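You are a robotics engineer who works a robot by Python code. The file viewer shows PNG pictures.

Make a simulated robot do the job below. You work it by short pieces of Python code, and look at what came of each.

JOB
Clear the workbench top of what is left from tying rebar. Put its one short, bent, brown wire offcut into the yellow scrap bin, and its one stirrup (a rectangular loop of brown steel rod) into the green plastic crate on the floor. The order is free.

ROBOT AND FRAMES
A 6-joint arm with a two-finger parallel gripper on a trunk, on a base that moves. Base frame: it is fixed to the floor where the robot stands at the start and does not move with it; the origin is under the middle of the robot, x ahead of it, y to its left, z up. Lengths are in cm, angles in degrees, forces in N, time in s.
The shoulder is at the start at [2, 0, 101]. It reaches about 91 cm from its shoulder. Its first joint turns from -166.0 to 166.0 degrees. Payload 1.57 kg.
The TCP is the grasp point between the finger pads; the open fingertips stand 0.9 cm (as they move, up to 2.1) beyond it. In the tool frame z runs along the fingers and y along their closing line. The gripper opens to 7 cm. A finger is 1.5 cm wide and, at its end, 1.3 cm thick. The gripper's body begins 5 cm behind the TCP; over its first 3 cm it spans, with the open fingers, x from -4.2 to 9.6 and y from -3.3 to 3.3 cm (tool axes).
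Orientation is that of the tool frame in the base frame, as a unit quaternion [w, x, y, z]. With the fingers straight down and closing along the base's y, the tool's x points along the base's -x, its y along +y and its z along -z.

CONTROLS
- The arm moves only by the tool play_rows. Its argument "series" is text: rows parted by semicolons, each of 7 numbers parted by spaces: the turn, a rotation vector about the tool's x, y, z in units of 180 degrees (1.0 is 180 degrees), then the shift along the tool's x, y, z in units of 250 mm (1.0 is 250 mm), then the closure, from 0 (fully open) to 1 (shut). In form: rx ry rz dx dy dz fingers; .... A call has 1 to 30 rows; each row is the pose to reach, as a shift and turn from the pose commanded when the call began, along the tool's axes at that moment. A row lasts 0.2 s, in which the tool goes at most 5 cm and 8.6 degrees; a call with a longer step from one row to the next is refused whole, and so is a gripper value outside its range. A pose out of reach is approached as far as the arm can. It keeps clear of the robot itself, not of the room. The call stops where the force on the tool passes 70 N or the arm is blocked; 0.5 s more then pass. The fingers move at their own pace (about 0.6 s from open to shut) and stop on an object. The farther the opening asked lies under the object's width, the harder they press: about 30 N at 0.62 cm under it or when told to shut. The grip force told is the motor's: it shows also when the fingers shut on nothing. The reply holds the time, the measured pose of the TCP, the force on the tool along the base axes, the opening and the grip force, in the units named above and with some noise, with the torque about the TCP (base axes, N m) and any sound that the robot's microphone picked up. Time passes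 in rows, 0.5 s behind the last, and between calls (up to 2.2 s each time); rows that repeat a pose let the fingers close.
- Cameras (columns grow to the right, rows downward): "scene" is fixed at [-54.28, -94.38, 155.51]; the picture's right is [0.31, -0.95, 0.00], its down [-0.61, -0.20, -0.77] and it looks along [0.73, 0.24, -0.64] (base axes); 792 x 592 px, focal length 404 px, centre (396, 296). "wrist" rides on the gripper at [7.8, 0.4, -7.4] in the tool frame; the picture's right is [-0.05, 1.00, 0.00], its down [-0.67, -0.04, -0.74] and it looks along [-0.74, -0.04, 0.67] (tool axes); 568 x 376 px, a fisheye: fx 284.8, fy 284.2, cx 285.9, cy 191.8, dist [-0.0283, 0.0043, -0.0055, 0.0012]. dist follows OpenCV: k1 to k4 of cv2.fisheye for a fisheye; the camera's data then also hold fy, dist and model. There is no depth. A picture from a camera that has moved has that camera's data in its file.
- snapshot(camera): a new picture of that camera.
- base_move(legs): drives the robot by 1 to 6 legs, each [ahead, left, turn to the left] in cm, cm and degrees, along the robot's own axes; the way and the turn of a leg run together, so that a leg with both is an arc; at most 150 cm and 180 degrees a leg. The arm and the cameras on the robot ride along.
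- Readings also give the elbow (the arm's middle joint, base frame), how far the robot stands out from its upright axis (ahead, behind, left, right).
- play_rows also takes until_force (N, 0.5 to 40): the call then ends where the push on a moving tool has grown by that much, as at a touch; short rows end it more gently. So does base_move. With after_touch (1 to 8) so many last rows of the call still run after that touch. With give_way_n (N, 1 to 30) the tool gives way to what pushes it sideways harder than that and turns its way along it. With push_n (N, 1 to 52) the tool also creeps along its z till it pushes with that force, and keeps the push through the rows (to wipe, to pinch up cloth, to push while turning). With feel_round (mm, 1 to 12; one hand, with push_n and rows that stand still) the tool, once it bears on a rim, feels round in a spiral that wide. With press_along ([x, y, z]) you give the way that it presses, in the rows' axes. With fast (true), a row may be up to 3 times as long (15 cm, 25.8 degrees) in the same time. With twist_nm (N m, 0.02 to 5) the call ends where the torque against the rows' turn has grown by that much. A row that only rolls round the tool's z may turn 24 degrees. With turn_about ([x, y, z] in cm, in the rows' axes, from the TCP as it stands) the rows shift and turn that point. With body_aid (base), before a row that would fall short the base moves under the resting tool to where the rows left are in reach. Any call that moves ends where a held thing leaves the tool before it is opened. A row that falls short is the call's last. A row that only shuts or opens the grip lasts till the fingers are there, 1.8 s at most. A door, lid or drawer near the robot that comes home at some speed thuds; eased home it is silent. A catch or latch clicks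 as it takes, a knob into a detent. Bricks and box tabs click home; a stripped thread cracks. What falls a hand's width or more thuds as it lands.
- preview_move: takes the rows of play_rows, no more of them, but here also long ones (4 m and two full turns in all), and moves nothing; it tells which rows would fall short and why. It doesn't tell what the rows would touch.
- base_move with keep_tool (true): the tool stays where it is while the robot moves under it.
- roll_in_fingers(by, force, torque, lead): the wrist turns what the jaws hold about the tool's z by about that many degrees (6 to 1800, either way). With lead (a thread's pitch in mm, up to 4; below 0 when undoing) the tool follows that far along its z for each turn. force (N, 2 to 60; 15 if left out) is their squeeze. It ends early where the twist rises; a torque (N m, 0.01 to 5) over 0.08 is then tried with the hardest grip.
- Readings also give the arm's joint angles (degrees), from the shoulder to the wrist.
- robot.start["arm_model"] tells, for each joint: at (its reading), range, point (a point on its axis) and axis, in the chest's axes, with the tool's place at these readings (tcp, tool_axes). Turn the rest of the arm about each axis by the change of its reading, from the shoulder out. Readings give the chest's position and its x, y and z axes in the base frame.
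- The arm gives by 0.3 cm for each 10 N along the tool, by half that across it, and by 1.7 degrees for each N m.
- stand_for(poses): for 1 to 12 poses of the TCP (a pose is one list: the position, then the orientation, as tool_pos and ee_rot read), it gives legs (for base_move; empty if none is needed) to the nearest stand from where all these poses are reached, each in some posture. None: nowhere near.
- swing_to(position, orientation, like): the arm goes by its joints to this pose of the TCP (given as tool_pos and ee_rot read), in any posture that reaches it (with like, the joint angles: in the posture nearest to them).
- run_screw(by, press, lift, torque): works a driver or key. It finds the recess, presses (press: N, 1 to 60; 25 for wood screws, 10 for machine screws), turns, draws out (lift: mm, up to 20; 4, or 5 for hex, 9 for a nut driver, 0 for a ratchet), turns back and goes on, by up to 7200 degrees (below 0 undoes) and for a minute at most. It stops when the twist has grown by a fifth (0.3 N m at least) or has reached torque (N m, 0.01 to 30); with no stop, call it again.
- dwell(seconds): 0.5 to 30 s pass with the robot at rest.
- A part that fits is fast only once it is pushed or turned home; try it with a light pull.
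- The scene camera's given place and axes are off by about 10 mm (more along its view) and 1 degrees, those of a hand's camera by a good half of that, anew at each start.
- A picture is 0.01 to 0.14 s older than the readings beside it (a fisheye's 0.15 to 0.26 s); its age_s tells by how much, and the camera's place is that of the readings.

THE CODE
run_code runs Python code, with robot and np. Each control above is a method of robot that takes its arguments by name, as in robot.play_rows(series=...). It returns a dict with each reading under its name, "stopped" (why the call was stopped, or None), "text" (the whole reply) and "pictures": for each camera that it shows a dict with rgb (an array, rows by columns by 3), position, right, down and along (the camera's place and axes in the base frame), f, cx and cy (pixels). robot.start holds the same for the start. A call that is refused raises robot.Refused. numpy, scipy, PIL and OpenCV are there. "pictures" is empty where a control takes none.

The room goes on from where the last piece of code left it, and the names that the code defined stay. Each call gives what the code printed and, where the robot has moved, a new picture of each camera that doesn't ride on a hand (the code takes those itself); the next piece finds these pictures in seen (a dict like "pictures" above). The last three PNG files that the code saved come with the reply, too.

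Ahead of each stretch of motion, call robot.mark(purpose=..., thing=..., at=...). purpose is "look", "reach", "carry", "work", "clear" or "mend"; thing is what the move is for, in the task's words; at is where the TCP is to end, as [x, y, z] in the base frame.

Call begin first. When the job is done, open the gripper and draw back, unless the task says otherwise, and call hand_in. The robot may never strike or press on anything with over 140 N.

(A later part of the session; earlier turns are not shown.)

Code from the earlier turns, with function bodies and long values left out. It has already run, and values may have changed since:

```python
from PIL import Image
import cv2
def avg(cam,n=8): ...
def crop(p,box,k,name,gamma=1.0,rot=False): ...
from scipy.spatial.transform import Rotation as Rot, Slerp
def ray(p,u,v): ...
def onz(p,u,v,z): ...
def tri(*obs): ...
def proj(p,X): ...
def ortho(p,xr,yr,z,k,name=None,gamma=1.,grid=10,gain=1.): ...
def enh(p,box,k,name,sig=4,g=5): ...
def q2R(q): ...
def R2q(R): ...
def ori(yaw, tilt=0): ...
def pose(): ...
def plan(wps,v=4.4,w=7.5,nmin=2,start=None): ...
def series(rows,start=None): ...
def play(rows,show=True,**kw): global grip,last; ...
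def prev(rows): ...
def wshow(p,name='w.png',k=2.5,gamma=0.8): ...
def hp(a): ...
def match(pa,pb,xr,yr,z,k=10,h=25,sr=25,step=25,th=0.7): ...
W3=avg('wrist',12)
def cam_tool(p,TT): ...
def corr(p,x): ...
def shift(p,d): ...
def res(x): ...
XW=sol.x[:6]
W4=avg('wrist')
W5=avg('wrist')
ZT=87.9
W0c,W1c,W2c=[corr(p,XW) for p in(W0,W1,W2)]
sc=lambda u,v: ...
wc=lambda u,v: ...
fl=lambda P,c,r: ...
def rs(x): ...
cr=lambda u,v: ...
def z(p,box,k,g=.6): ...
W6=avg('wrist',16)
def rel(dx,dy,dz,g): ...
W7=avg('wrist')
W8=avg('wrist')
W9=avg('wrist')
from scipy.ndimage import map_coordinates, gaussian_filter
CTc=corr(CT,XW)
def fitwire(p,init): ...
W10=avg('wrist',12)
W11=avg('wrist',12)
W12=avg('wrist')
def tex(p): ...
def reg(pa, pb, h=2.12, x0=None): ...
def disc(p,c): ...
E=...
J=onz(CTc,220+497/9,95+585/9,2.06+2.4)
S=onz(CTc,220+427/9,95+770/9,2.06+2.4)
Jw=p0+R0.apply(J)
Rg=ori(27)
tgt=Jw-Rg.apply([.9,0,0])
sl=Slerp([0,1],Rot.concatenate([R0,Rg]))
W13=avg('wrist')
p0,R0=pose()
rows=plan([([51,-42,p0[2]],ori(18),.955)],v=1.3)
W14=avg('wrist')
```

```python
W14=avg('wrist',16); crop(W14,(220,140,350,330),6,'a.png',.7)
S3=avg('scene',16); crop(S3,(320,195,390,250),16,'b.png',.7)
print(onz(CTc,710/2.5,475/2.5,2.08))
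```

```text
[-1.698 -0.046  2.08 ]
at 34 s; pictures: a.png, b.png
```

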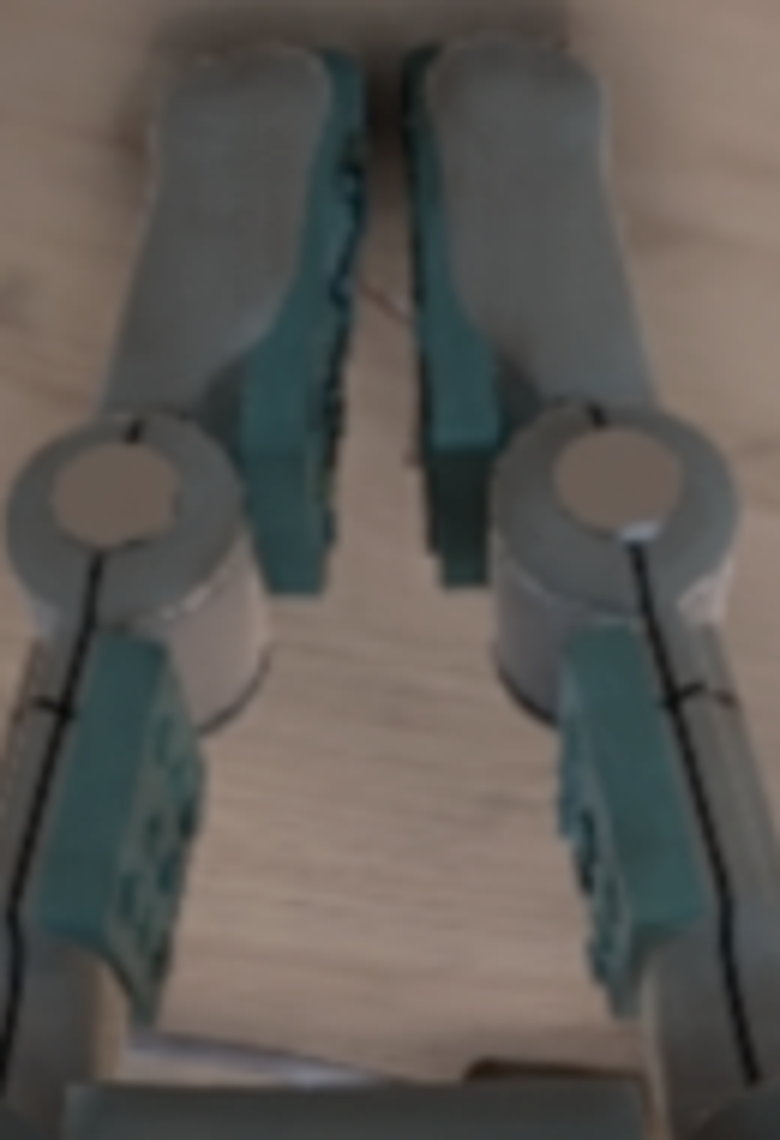

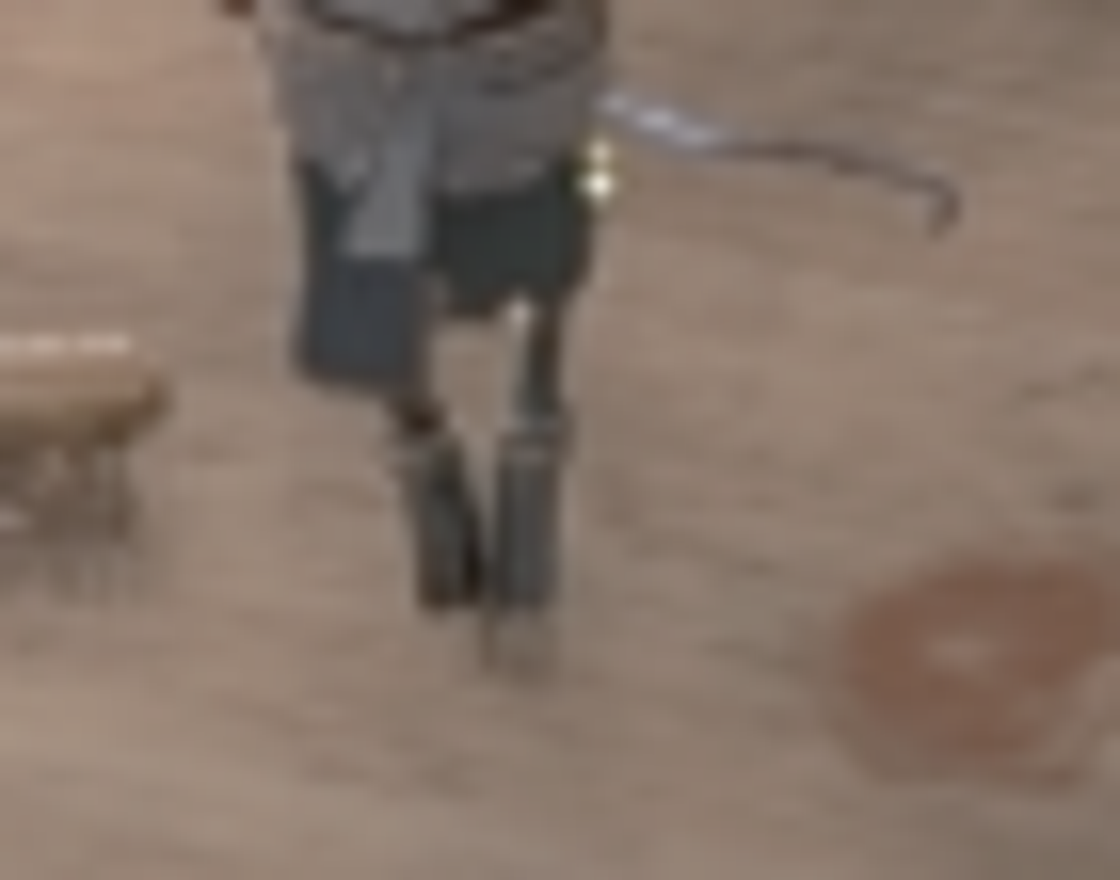

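```python
p0,R0=pose()
tgt=p0+R0.apply([-4.4,0,-1.5])
robot.mark(purpose='mend',thing='wire offcut',at=list(tgt))
rows=[(p0+R0.apply([dx,0,-dz]),ori(y),.955) for dx,dz,y in[(0,.5,18),(-.5,1.2,20),(-1.9,1.6,25),(-3.5,1.6,30),(-4.4,1.5,33)]]
r=play(rows)
W15=avg('wrist'); crop(W15,(200,40,370,210),6,'a.png',.7)
```

```text
clock: 35.8
tool_pos: [55.14, -40.64, 91.53]
ee_rot: [-0.005, -0.286, 0.958, 0.001]
wrist_force: [-0.2, 0.0, 0.7]
moment: [-0.02, 0.0, 0.03]
gripper_width: 0.42
gripper_force: 0.1
joint angles: [12.0, 29.5, 0.0, 100.1, -0.1, 50.8, -45.1]
elbow: [26.11, -34.43, 130.54]
joints allow a turn about the tool's z of: [210.0, -120.0]
robot x, y, heading: [3.15, -30.12, 0.0]
stands out: [57.5, 34.3, 31.5, 31.4]
chest position: [3.12, -29.96, 100.82]
chest axes: [[1.0, 0.0015, -0.0014], [-0.0015, 1.0, -0.0003], [0.0014, 0.0003, 1.0]]
at 36 s; pictures: scene, a.png
```

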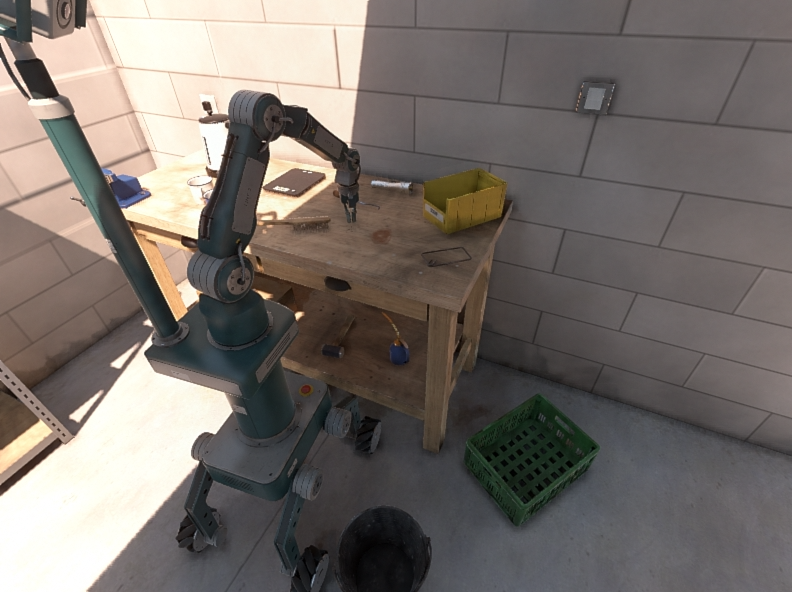

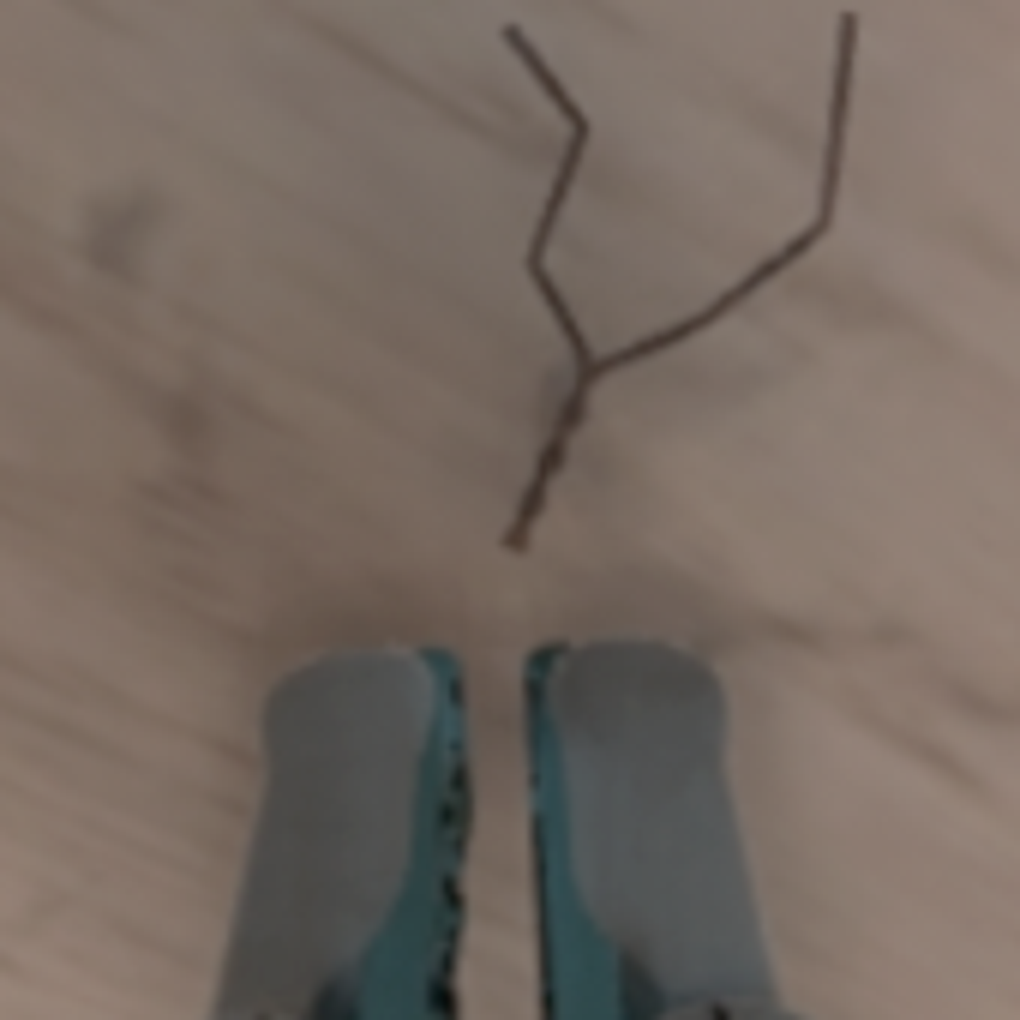

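```python
p0,R0=pose()
def wp(u,v,box,k,h): return onz(CTc,box[0]+u/k,box[1]+v/k,h)
h=2.05+1.47
J=wp(590,372,(200,40),6,h); S=wp(513,548,(200,40),6,h); print(J,S,np.degrees(np.arctan2(*(J-S)[1::-1])))
c=(J+S)/2; tipw=p0+R0.apply([c[0]+.05,c[1]-.64,h]); Rg=ori(31)
robot.mark(purpose='mend',thing='wire offcut',at=[tipw[0],tipw[1],90.1])
sl=Slerp([0,1],Rot.concatenate([R0,Rg]))
rows=[([*(p0+f*(tipw-p0))[:2],p0[2]-d],sl(f),.955) for f,d in[(.4,.25),(.85,.6),(1,.95),(1,1.25),(1,1.42),(1,1.52)]]
r=play(rows)
W16=avg('wrist')
p0,R0=pose()
robot.mark(purpose='work',thing='wire offcut',at=[48.5,-44.3,90.1])
r=play(plan([([48.5,-44.3,p0[2]],ori(10),.955)],v=1.0,w=4),push_n=6)
W17=avg('wrist')
Image.fromarray(np.hstack([z(p,(215,50,365,230),5) for p in(W16,W17)])).save('a.png')
```

```text
[1.955 0.708 3.52 ] [0.498 0.124 3.52 ] 21.827066572610498
clock: 37.2
tool_pos: [54.21, -41.64, 90.21]
ee_rot: [0.001, -0.267, 0.964, 0.001]
wrist_force: [-0.3, 0.1, 4.2]
moment: [0.03, 0.03, 0.0]
gripper_width: 0.42
gripper_force: 0.1
joint angles: [13.4, 29.5, 0.0, 102.6, 0.3, 47.8, -44.5]
elbow: [25.66, -34.85, 130.53]
joints allow a turn about the tool's z of: [210.0, -120.0]
robot x, y, heading: [3.15, -30.13, 0.0]
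stands out: [56.4, 34.3, 31.5, 31.4]
chest position: [3.11, -29.96, 100.82]
chest axes: [[1.0, 0.0016, -0.0012], [-0.0016, 1.0, -0.0003], [0.0012, 0.0003, 1.0]]
clock: 39.2
tool_pos: [48.54, -44.24, 90.23]
ee_rot: [0.005, -0.085, 0.996, 0.004]
wrist_force: [1.0, -0.4, 6.0]
moment: [0.09, -0.05, 0.02]
gripper_width: 0.42
gripper_force: 0.0
joint angles: [18.4, 23.6, 0.0, 112.7, 1.0, 43.3, -28.9]
elbow: [22.2, -35.8, 132.87]
joints allow a turn about the tool's z of: [200.0, -140.0]
robot x, y, heading: [3.15, -30.13, 0.0]
stands out: [50.9, 34.4, 31.5, 31.4]
chest position: [3.13, -30.03, 100.85]
chest axes: [[1.0, 0.0016, -0.001], [-0.0016, 1.0, -0.0004], [0.001, 0.0004, 1.0]]
at 39 s; pictures: scene, a.png
```

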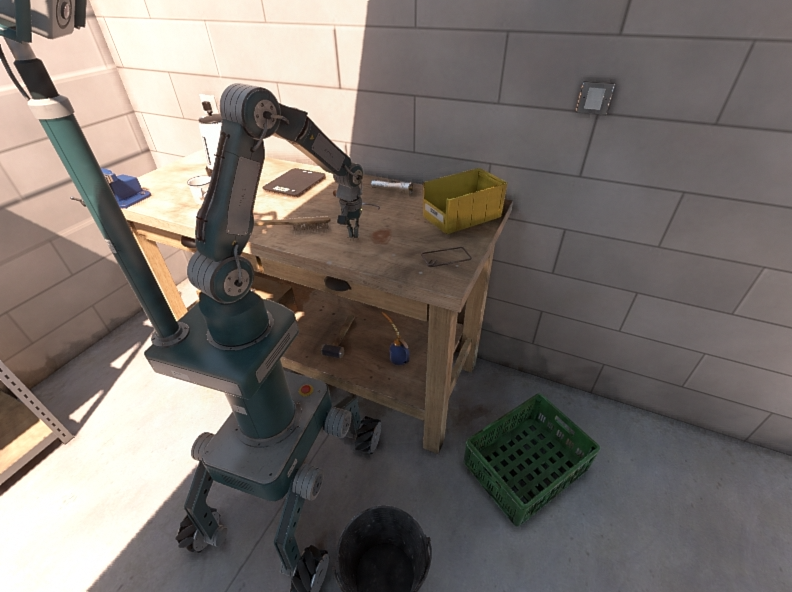

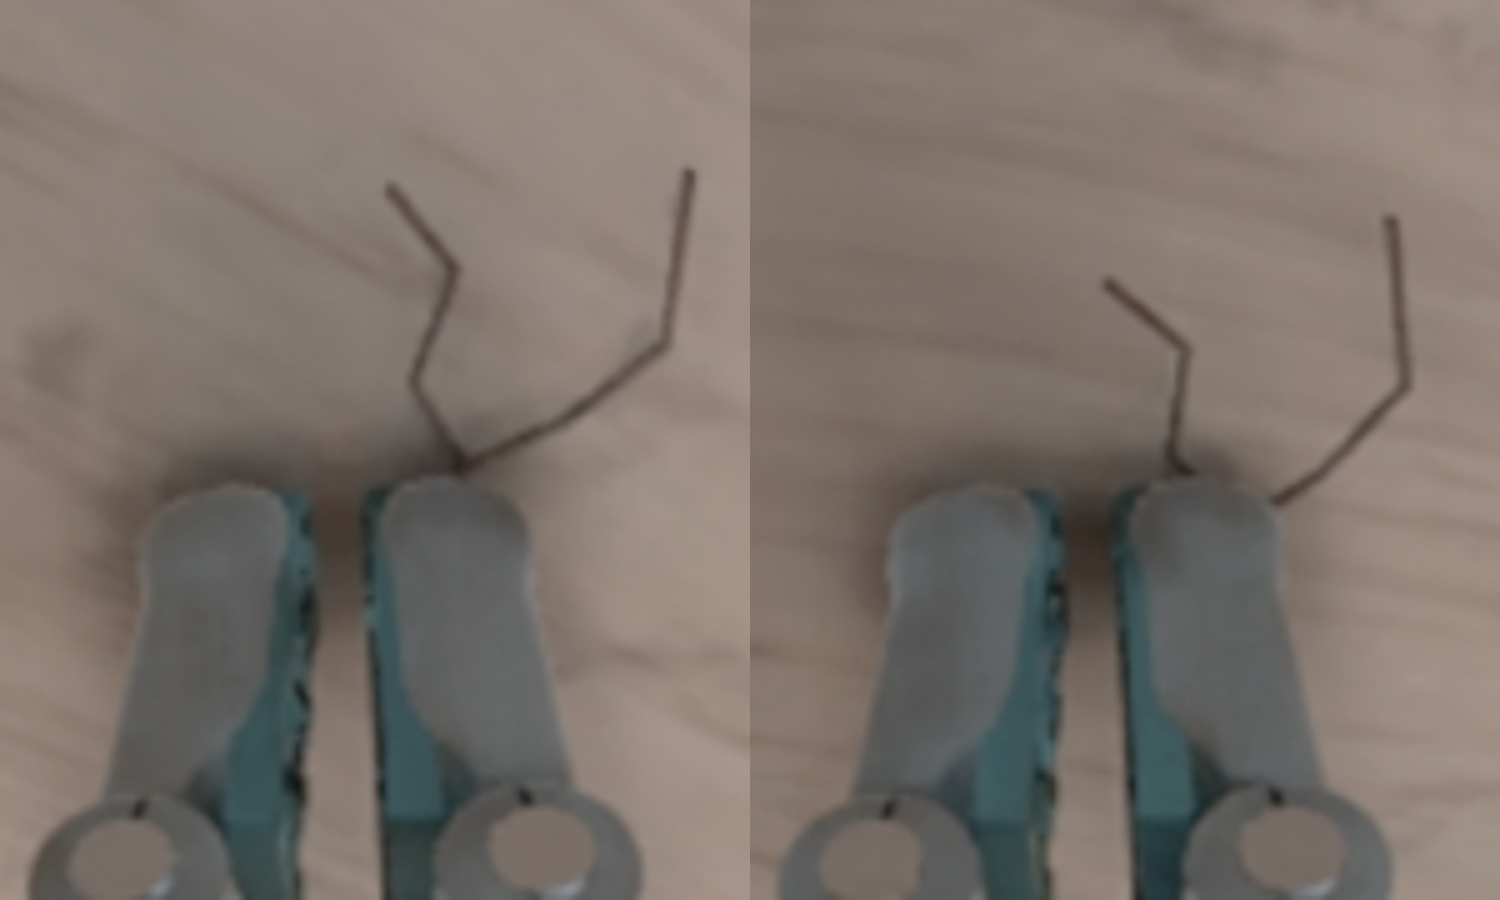

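```python
p0,R0=pose()
robot.mark(purpose='work',thing='wire offcut',at=[41,-45.3,90.1])
r=play(plan([([41,-45.3,p0[2]-.05],ori(-24),.955)],v=1.0,w=4.5),push_n=9)
W18=avg('wrist'); wshow(W18)
```

```text
clock: 41.4
tool_pos: [40.86, -45.25, 90.06]
ee_rot: [0.001, 0.205, 0.979, -0.001]
wrist_force: [2.6, 0.2, 9.7]
moment: [0.1, -0.13, 0.02]
gripper_width: 0.42
gripper_force: 0.9
joint angles: [23.0, 15.7, 0.0, 125.5, 0.0, 38.7, 0.8]
elbow: [17.55, -35.4, 134.71]
joints allow a turn about the tool's z of: [170.0, -170.0]
robot x, y, heading: [3.15, -30.12, 0.0]
stands out: [43.7, 34.4, 31.5, 31.4]
chest position: [3.11, -30.03, 100.85]
chest axes: [[1.0, 0.0016, -0.0008], [-0.0016, 1.0, -0.0004], [0.0008, 0.0004, 1.0]]
at 41 s; pictures: scene, w.png
```

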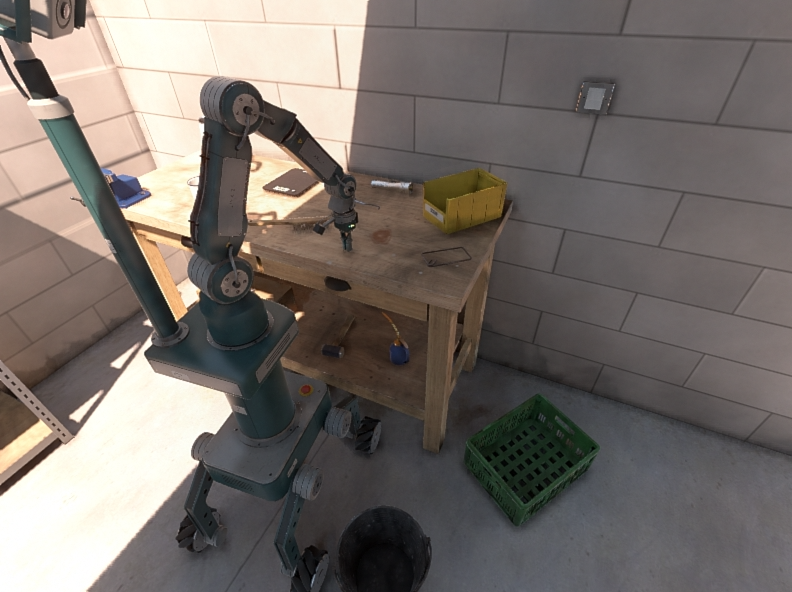

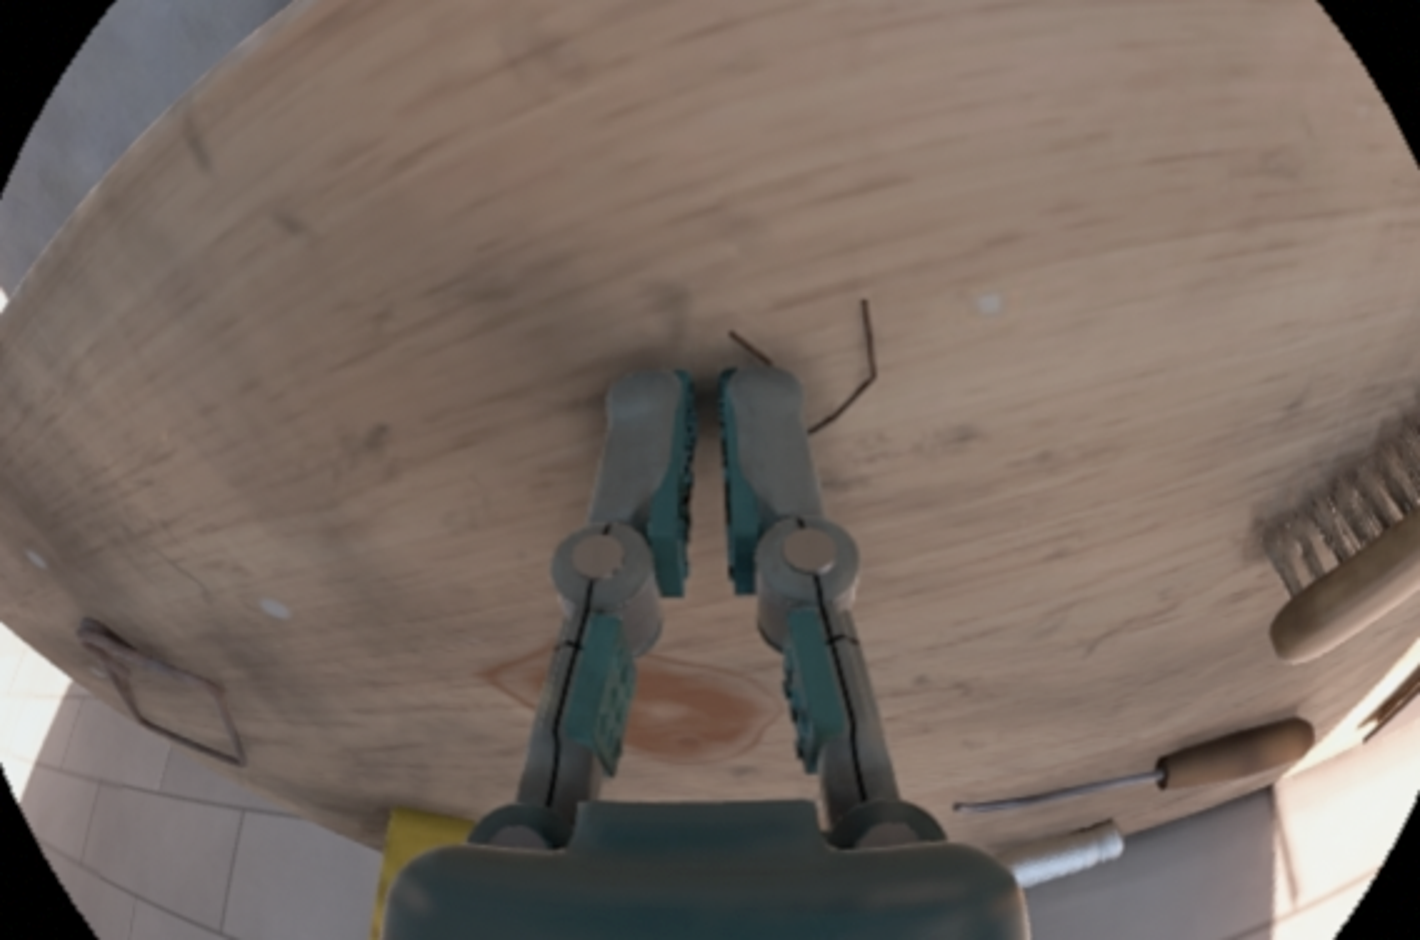

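```python
M=dict(S=(-.74,.03),J=(.83,.03),L1=(1.50,-.65),L2=(2.54,-.69),L3=(3.02,-1.33),R1=(1.6,.57),R2=(2.44,1.0),R3=(3.87,.52))
M={k:np.array(v) for k,v in M.items()}
def wpose(obs,h):
    A=np.array([M[k] for k in obs]); Bq=np.array([onz(CTc,*obs[k],h)[:2] for k in obs])
    a=A-A.mean(0); b=Bq-Bq.mean(0); th=np.arctan2((a[:,0]*b[:,1]-a[:,1]*b[:,0]).sum(),(a*b).sum())
    Rm=np.array([[np.cos(th),-np.sin(th)],[np.sin(th),np.cos(th)]])
    Q={k:Rm@(v-A.mean(0))+Bq.mean(0) for k,v in M.items()}
    print('angle',np.degrees(th),'res',np.abs(np.array([Q[k] for k in obs])-Bq).max())
    p0,R0=pose(); return Q,{k:(p0+R0.apply([*v,h]))[:2] for k,v in Q.items()}
Q,Qw=wpose({'L3':wc(730,332),'R2':wc(874,377),'R3':wc(864,299)},2.1)
print(Q); print(Qw)
p0,R0=pose()
E=np.array([p0+R0.apply(onz(CTc,*wc(*q),2.14)) for q in[(296,0),(200,78),(100,181),(8,298)]]); print(E)
ce=np.polyfit(E[:,1],E[:,0],1); print(ce,np.degrees(np.arctan(ce[0])),np.polyval(ce,-45))
W18c=corr(W18,XW)
print('stirrup',[onz(W18c,*wc(*q),ZT+.2) for q in[(220,688),(243,765),(138,720),(84,624)]])
crop(W18,(0,0,150,130),7,'a.png',.8)
```

```text
angle 8.4956399475574 res 0.03549312875569077
{'S': array([-2.508,  1.23 ]), 'J': array([-0.956,  1.462]), 'L1': array([-0.193,  0.888]), 'L2': array([0.842, 1.003]), 'L3': array([1.411, 0.44 ]), 'R1': array([-0.274,  2.11 ]), 'R2': array([0.493, 2.659]), 'R3': array([1.979, 2.396])}
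{'S': array([ 43.655, -45.135]), 'J': array([ 42.325, -44.299]), 'L1': array([ 41.396, -44.518]), 'L2': array([ 40.494, -43.999]), 'L3': array([ 39.747, -44.285]), 'R1': array([ 41.961, -43.432]), 'R2': array([ 41.478, -42.621]), 'R3': array([ 40.012, -42.267])}
[[ 32.062 -46.761  87.91 ]
 [ 31.81  -48.781  87.914]
 [ 31.455 -51.883  87.921]
 [ 30.814 -56.885  87.932]]
[ 0.123 37.809] 7.001874532855079 32.28181489608377
stirrup [array([ 44.84 , -68.596,  88.1  ]), array([ 51.947, -79.297,  88.1  ]), array([ 46.109, -82.897,  88.1  ]), array([ 39.072, -72.147,  88.1  ])]
at 41 s; pictures: a.png
```

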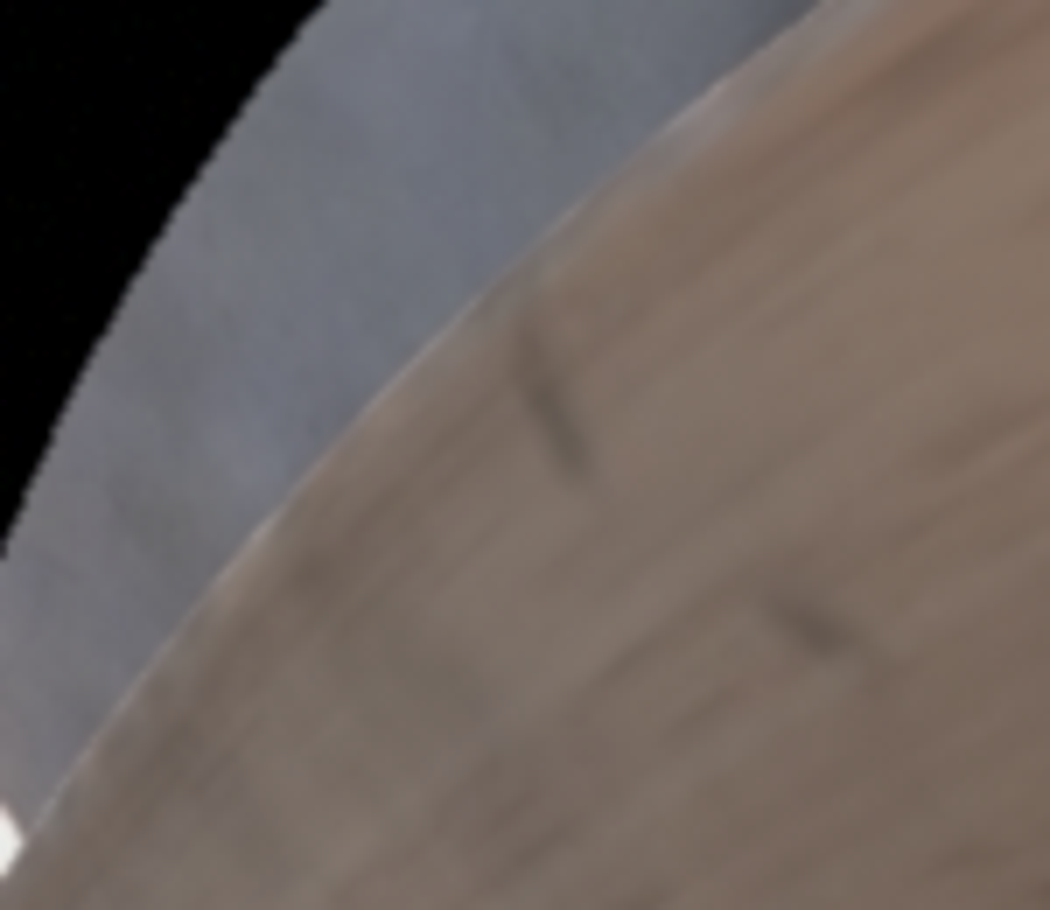

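```python
p0,R0=pose()
sc_=(Qw['S']+Qw['J'])/2; Rg=ori(-4)
tg=np.r_[sc_+[.2,0],0]-Rg.apply([0,.62,0])
robot.mark(purpose='work',thing='wire offcut',at=[tg[0],tg[1],90.1])
sl=Slerp([0,1],Rot.concatenate([R0,Rg]))
rows=[([*(p0+f*(tg-p0))[:2],p0[2]+d],sl(f),.955) for f,d in[(0,.6),(.1,1.0),(.45,1.1),(.8,1.05),(1,.8),(1,.45),(1,.25)]]
r=play(rows)
W19=avg('wrist'); crop(W19,(215,50,365,230),5,'a.png',.7)
```

```text
clock: 42.9
tool_pos: [43.09, -45.42, 90.21]
ee_rot: [-0.004, 0.034, 0.999, -0.002]
wrist_force: [-0.9, 1.0, 5.3]
moment: [0.04, 0.04, 0.02]
gripper_width: 0.42
gripper_force: 0.0
joint angles: [21.9, 18.2, 0.0, 121.3, -0.5, 40.8, -17.4]
elbow: [19.28, -35.89, 134.25]
joints allow a turn about the tool's z of: [190.0, -150.0]
robot x, y, heading: [3.15, -30.12, 0.0]
stands out: [46.0, 34.4, 31.5, 31.4]
chest position: [3.13, -30.05, 100.85]
chest axes: [[1.0, 0.0016, -0.0009], [-0.0016, 1.0, -0.0002], [0.0009, 0.0002, 1.0]]
at 43 s; pictures: scene, a.png
```

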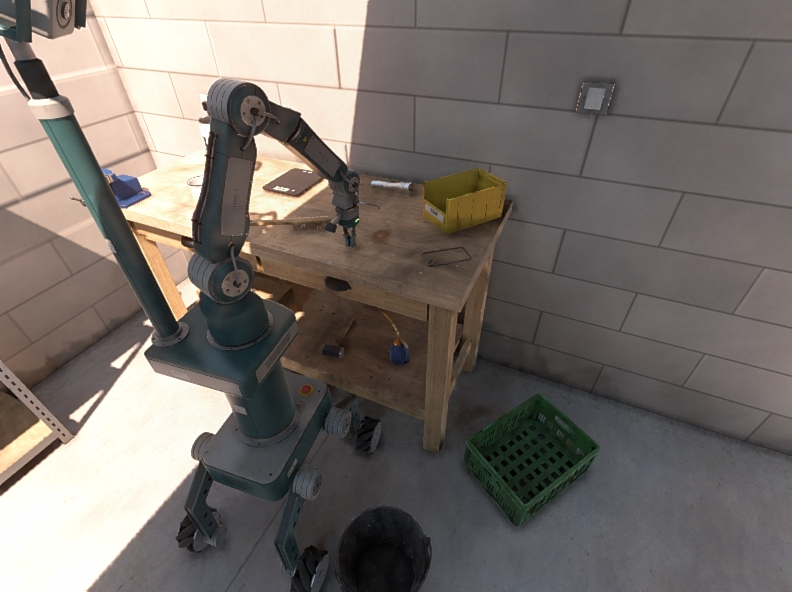

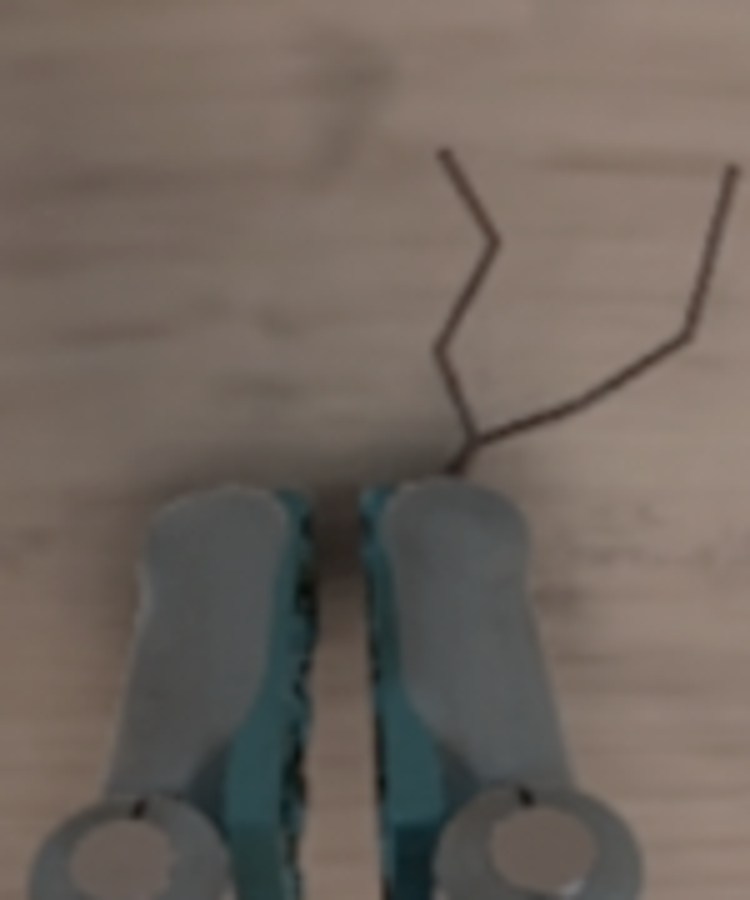

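```python
p0,R0=pose()
cp=lambda u,v:(215+u/5,50+v/5)
Q,Qw=wpose({'L3':cp(442,150),'L2':cp(497,242),'L1':cp(438,350),'J':cp(473,441),'R2':cp(690,337),'R3':cp(733,167)},2.15)
nE=np.array([np.cos(np.radians(-7)),np.sin(np.radians(-7))]); E0=np.array([np.polyval(ce,-44.5),-44.5])
Rg=ori(-35); Jt=E0+1.6*nE
tg=np.r_[Jt,0]-Rg.apply([*Q['J'],0]); print(tg)
robot.mark(purpose='work',thing='wire offcut',at=[tg[0],tg[1],90.1])
r=play(plan([([tg[0],tg[1],p0[2]],Rg,.955)],v=1.25,w=5),push_n=5)
W20=avg('wrist'); wshow(W20)
```

```text
angle 27.15970767433836 res 0.06690039791107871
[ 34.167 -46.173   0.   ]
clock: 45.1
tool_pos: [34.11, -46.18, 90.03]
ee_rot: [0.003, 0.301, 0.954, -0.001]
wrist_force: [2.2, -0.2, 6.0]
moment: [-0.04, 0.01, 0.01]
gripper_width: 0.34
gripper_force: 0.0
joint angles: [28.9, 8.6, 0.0, 136.0, 0.0, 35.0, 6.3]
elbow: [13.05, -34.53, 136.15]
joints allow a turn about the tool's z of: [160.0, -180.0]
robot x, y, heading: [3.15, -30.13, 0.0]
stands out: [36.9, 34.4, 31.5, 31.4]
chest position: [3.1, -30.05, 100.85]
chest axes: [[1.0, 0.0016, -0.0007], [-0.0016, 1.0, -0.0001], [0.0007, 0.0001, 1.0]]
at 45 s; pictures: scene, w.png
```

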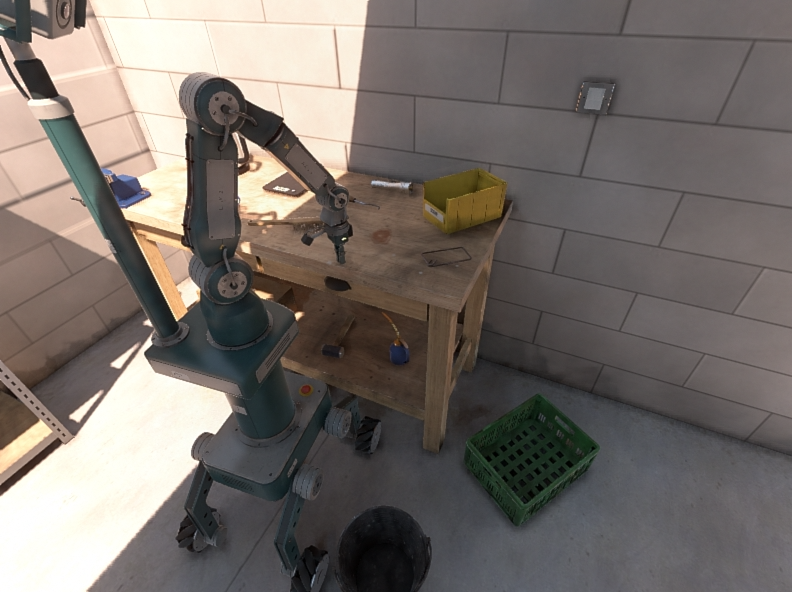

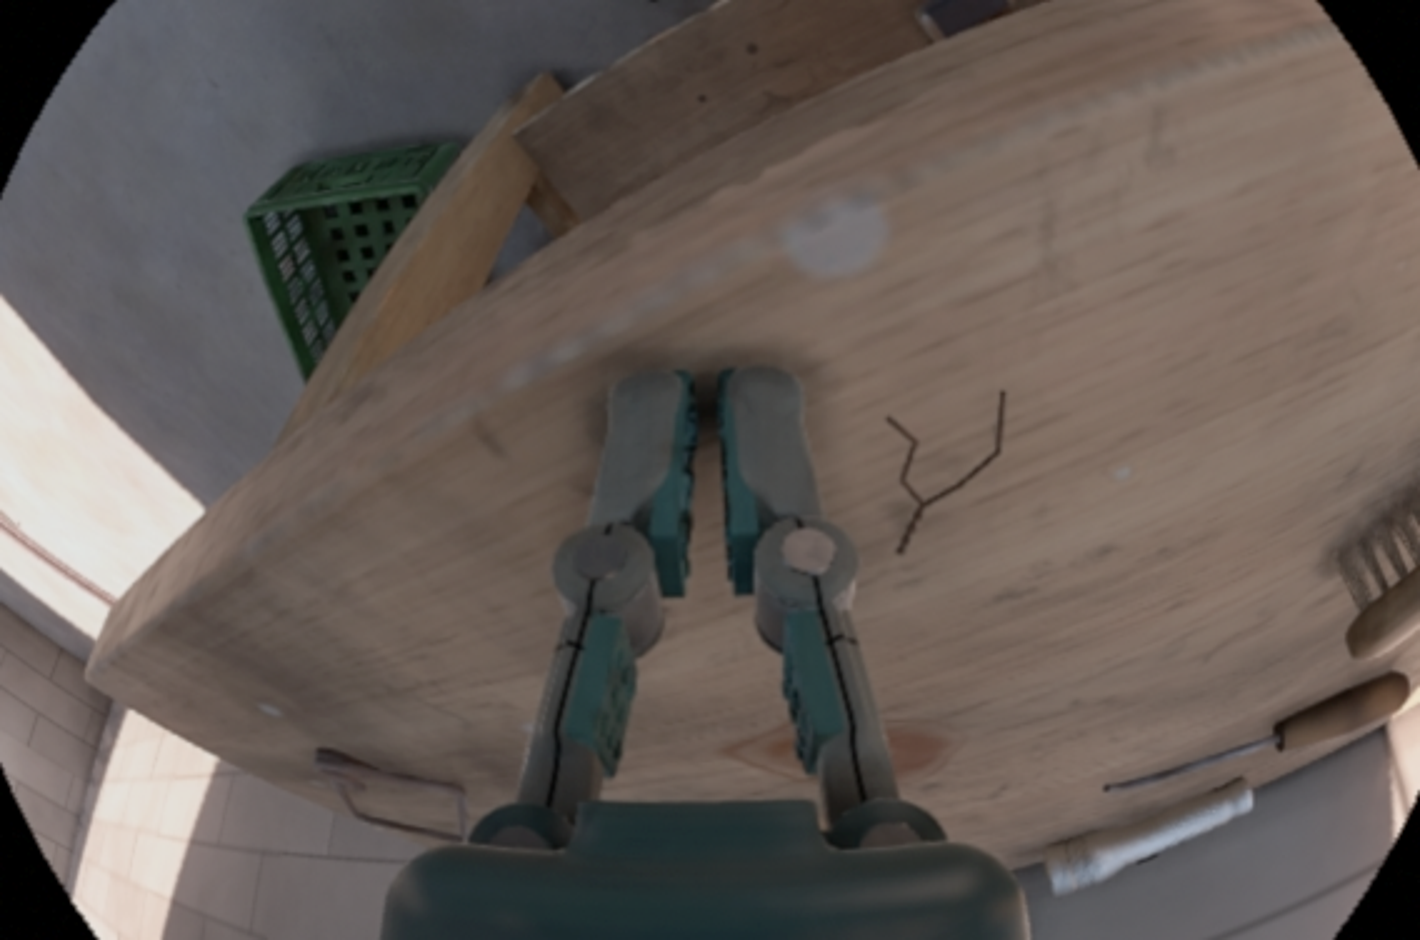

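```python
p0,R0=pose()
Q,Qw=wpose({'L3':wc(888,418),'L2':wc(916,442),'L1':wc(903,480),'J':wc(922,505),'R2':wc(999,452),'R3':wc(1003,391),'S':wc(899,553)},2.06)
print({k:round(float((v-E0)@nE),2) for k,v in Qw.items()})
W20c=corr(W20,XW)
print('bevel',[round(float((onz(W20c,*wc(*q),ZT)[:2]-E0)@nE),2) for q in[(515,380),(620,320),(735,255),(930,165),(1170,78)]])
sc_=(Qw['S']+Qw['J'])/2; Rg=ori(-7)
tg=np.r_[sc_,0]-Rg.apply([.22,0,0])
robot.mark(purpose='mend',thing='wire offcut',at=[tg[0],tg[1],90.1])
sl=Slerp([0,1],Rot.concatenate([R0,Rg]))
rows=[([*(p0+f*(tg-p0))[:2],p0[2]+d],sl(f),.955) for f,d in[(0,.5),(.12,1.0),(.4,1.2),(.7,1.2),(.92,1.0),(1,.6),(1,.3),(1,.12)]]
r=play(rows)
W21=avg('wrist'); crop(W21,(215,0,365,230),5,'a.png',.7)
```

```text
angle 8.663162875984835 res 0.03814986180385871
{'S': 7.57, 'J': 6.31, 'L1': 5.36, 'L2': 4.51, 'L3': 3.74, 'R1': 6.01, 'R2': 5.6, 'R3': 4.16}
bevel [-0.11, -0.14, -0.22, -0.23, -0.2]
clock: 47.2
tool_pos: [39.62, -44.99, 90.21]
ee_rot: [0.0, 0.062, 0.998, 0.003]
wrist_force: [-0.7, 0.6, 4.2]
moment: [0.0, -0.02, -0.01]
gripper_width: 0.0
gripper_force: 24.1
joint angles: [23.6, 14.0, 0.0, 127.9, 0.4, 38.2, -16.6]
elbow: [16.86, -35.03, 135.09]
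joints allow a turn about the tool's z of: [190.0, -150.0]
robot x, y, heading: [3.15, -30.12, 0.0]
stands out: [42.4, 34.4, 31.5, 31.4]
chest position: [3.11, -30.04, 100.85]
chest axes: [[1.0, 0.0016, -0.0007], [-0.0016, 1.0, -0.0002], [0.0007, 0.0002, 1.0]]
at 47 s; pictures: scene, a.png
```

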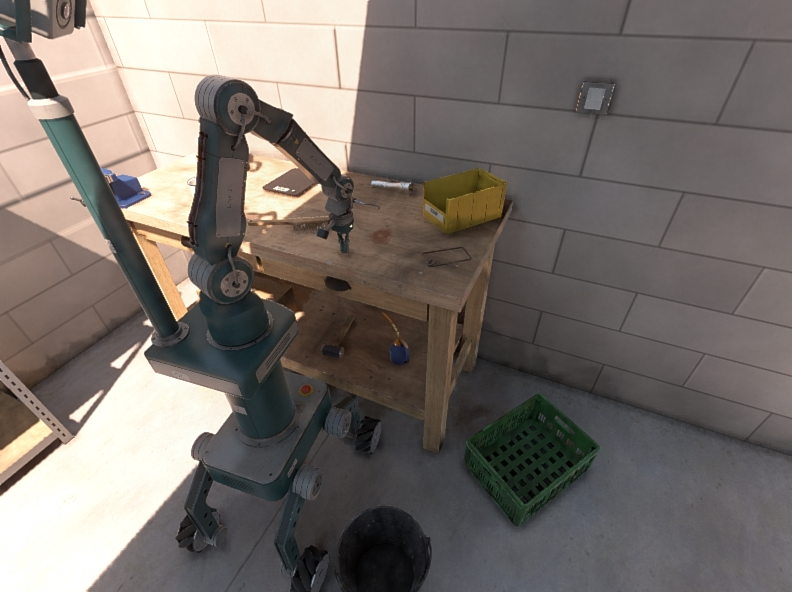

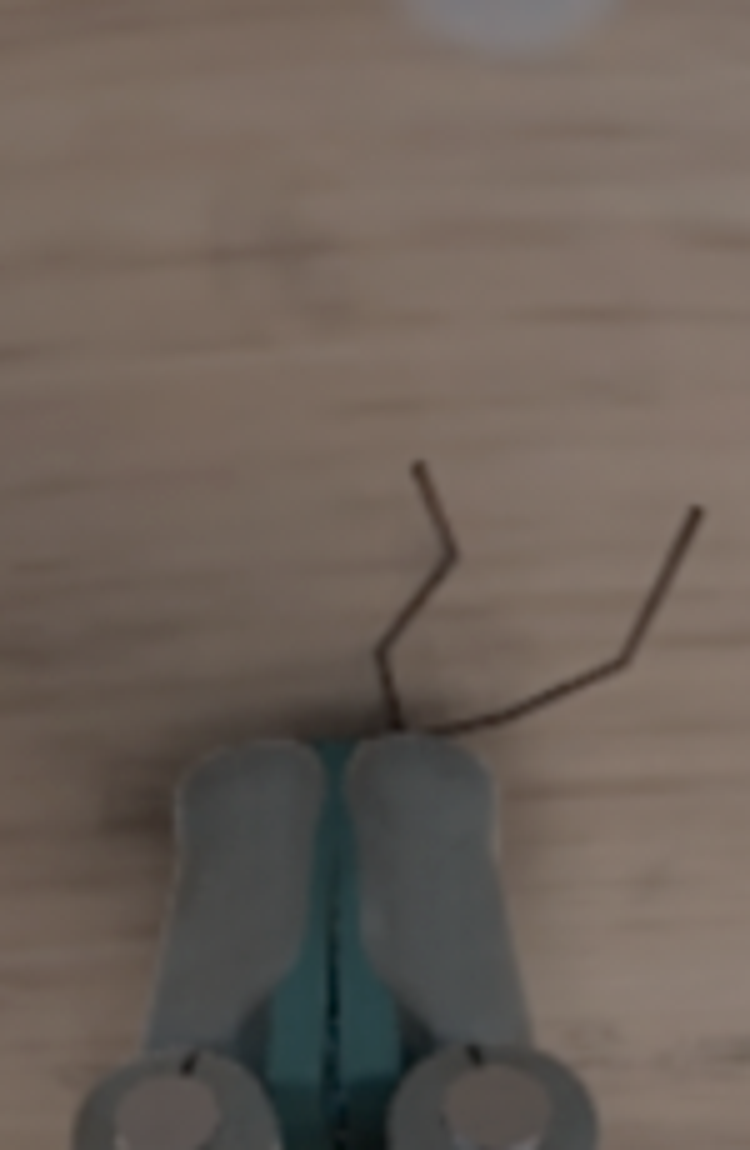

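```python
p0,R0=pose()
cp=lambda u,v:(215+u/5,v/5)
Q,Qw=wpose({'L3':cp(417,462),'L2':cp(455,553),'L1':cp(378,653),'R2':cp(626,660),'R3':cp(698,508)},2.1)
print({k:round(float((v-E0)@nE),2) for k,v in Qw.items()})
Rg=ori(-22); Jt=Qw['J']-nE*((Qw['J']-E0)@nE-1.15)
tg=np.r_[Jt,0]-Rg.apply([*Q['J'],0]); print(tg)
robot.mark(purpose='work',thing='wire offcut',at=[tg[0],tg[1],90.1])
r=play(plan([([tg[0],tg[1],p0[2]],Rg,.955)],v=1.0,w=5),push_n=5)
W22=avg('wrist'); crop(W22,(195,30,375,200),7,'a.png',.7)
```

```text
angle 34.940446340945854 res 0.06323408090493365
{'S': 7.98, 'J': 6.7, 'L1': 5.76, 'L2': 4.88, 'L3': 4.12, 'R1': 6.38, 'R2': 5.93, 'R3': 4.49}
[ 33.946 -44.414   0.   ]
clock: 48.7
tool_pos: [36.84, -44.61, 90.12]
ee_rot: [-0.001, 0.129, 0.992, -0.002]
wrist_force: [0.2, -0.5, 2.7]
moment: [0.0, 0.03, 0.02]
gripper_width: 0.34
gripper_force: 0.0
joint angles: [24.7, 10.5, 0.0, 132.8, -0.2, 36.7, -9.5]
elbow: [14.61, -34.34, 135.97]
joints allow a turn about the tool's z of: [180.0, -160.0]
robot x, y, heading: [3.14, -30.13, 0.0]
stands out: [39.6, 34.4, 31.5, 31.4]
chest position: [3.1, -30.05, 100.85]
chest axes: [[1.0, 0.0016, -0.0007], [-0.0016, 1.0, -0.0002], [0.0007, 0.0002, 1.0]]
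stopped in row 5: the held thing left the tool; the commanded pose is now the measured one
at 49 s; pictures: scene, a.png
```

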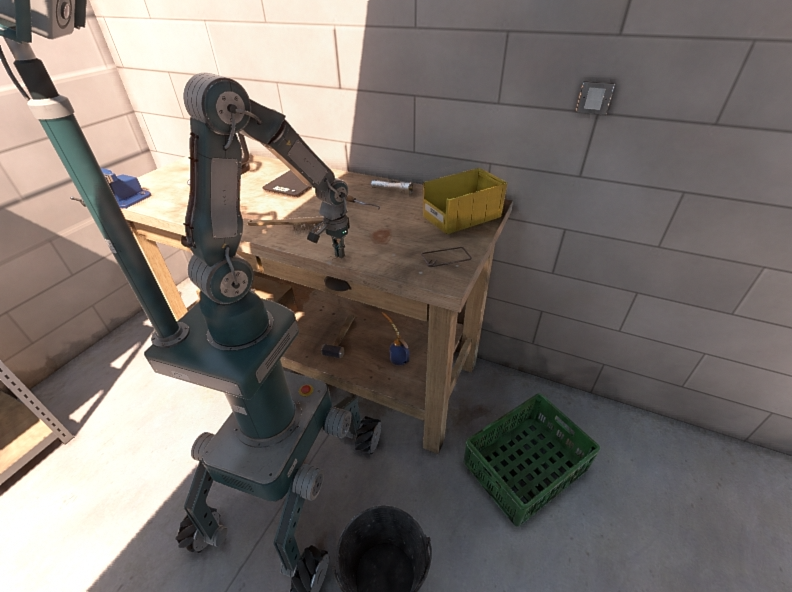

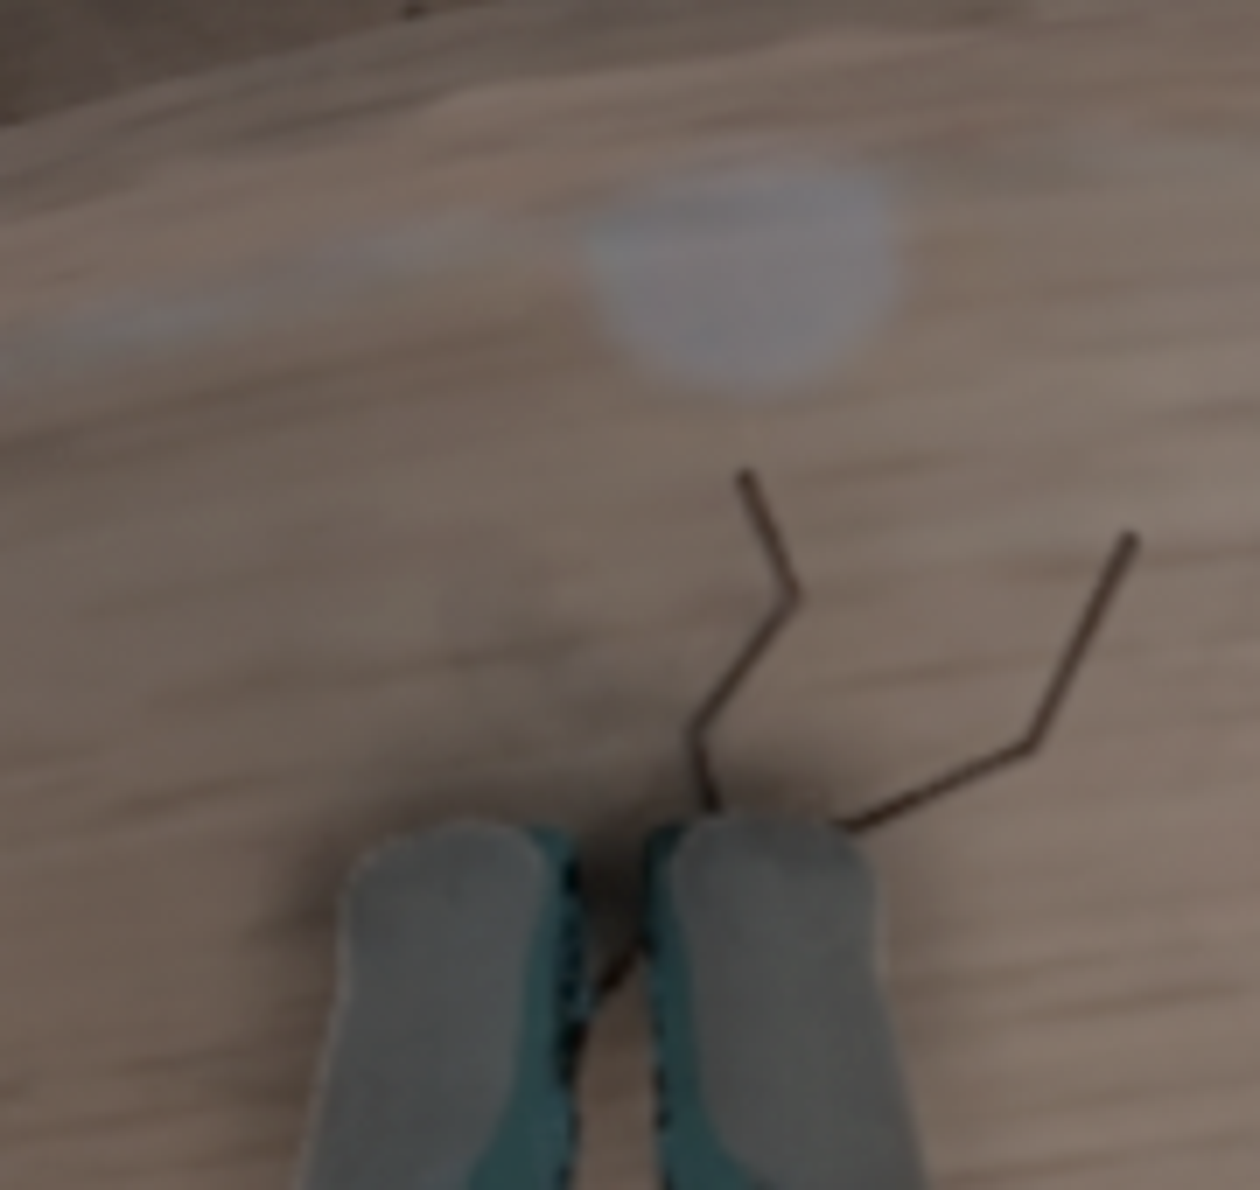

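```python
p0,R0=pose()
cp=lambda u,v:(195+u/7,30+v/7)
Q,Qw=wpose({'L3':cp(743,472),'L2':cp(797,596),'L1':cp(692,738),'R2':cp(1032,746),'R3':cp(1133,535)},2.08)
print({k:round(float((v-E0)@nE),2) for k,v in Qw.items()})
tw=lambda q,h:(p0+R0.apply(onz(CTc,*cp(*q),h)))[:2]
print('flat end',(tw((740,232),2.12)-E0)@nE,'outer',(tw((740,175),2.35)-E0)@nE,'mid',(tw((130,325),2.2)-E0)@nE)
Rg=ori(-23); Jt=Qw['J']-nE*((Qw['J']-E0)@nE-1.1)
tg=np.r_[Jt,0]-Rg.apply([*Q['J'],0]); print(tg)
r=play(plan([([tg[0],tg[1],p0[2]-.05],Rg,.955)],v=.8,w=4),push_n=4)
W23=avg('wrist'); crop(W23,(195,50,375,200),7,'a.png',.7)
```

```text
angle 34.62779779249568 res 0.05138927938700766
{'S': 5.34, 'J': 4.18, 'L1': 3.22, 'L2': 2.43, 'L3': 1.64, 'R1': 3.97, 'R2': 3.64, 'R3': 2.27}
flat end 0.38356624116871263 outer 0.17877484256430815 mid 0.27721462527182406
[ 33.676 -44.265   0.   ]
clock: 50.2
tool_pos: [33.62, -44.23, 90.28]
ee_rot: [0.001, 0.2, 0.98, 0.002]
wrist_force: [2.1, 0.2, 4.3]
moment: [0.02, -0.08, 0.02]
gripper_width: 0.38
gripper_force: 0.1
joint angles: [26.7, 6.8, 0.0, 137.9, 0.6, 35.1, -4.1]
elbow: [12.35, -33.61, 136.46]
joints allow a turn about the tool's z of: [170.0, -170.0]
robot x, y, heading: [3.15, -30.12, 0.0]
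stands out: [36.4, 34.4, 31.5, 31.4]
chest position: [3.1, -30.04, 100.85]
chest axes: [[1.0, 0.0016, -0.0007], [-0.0016, 1.0, -0.0002], [0.0006, 0.0002, 1.0]]
at 50 s; pictures: scene, a.png
```

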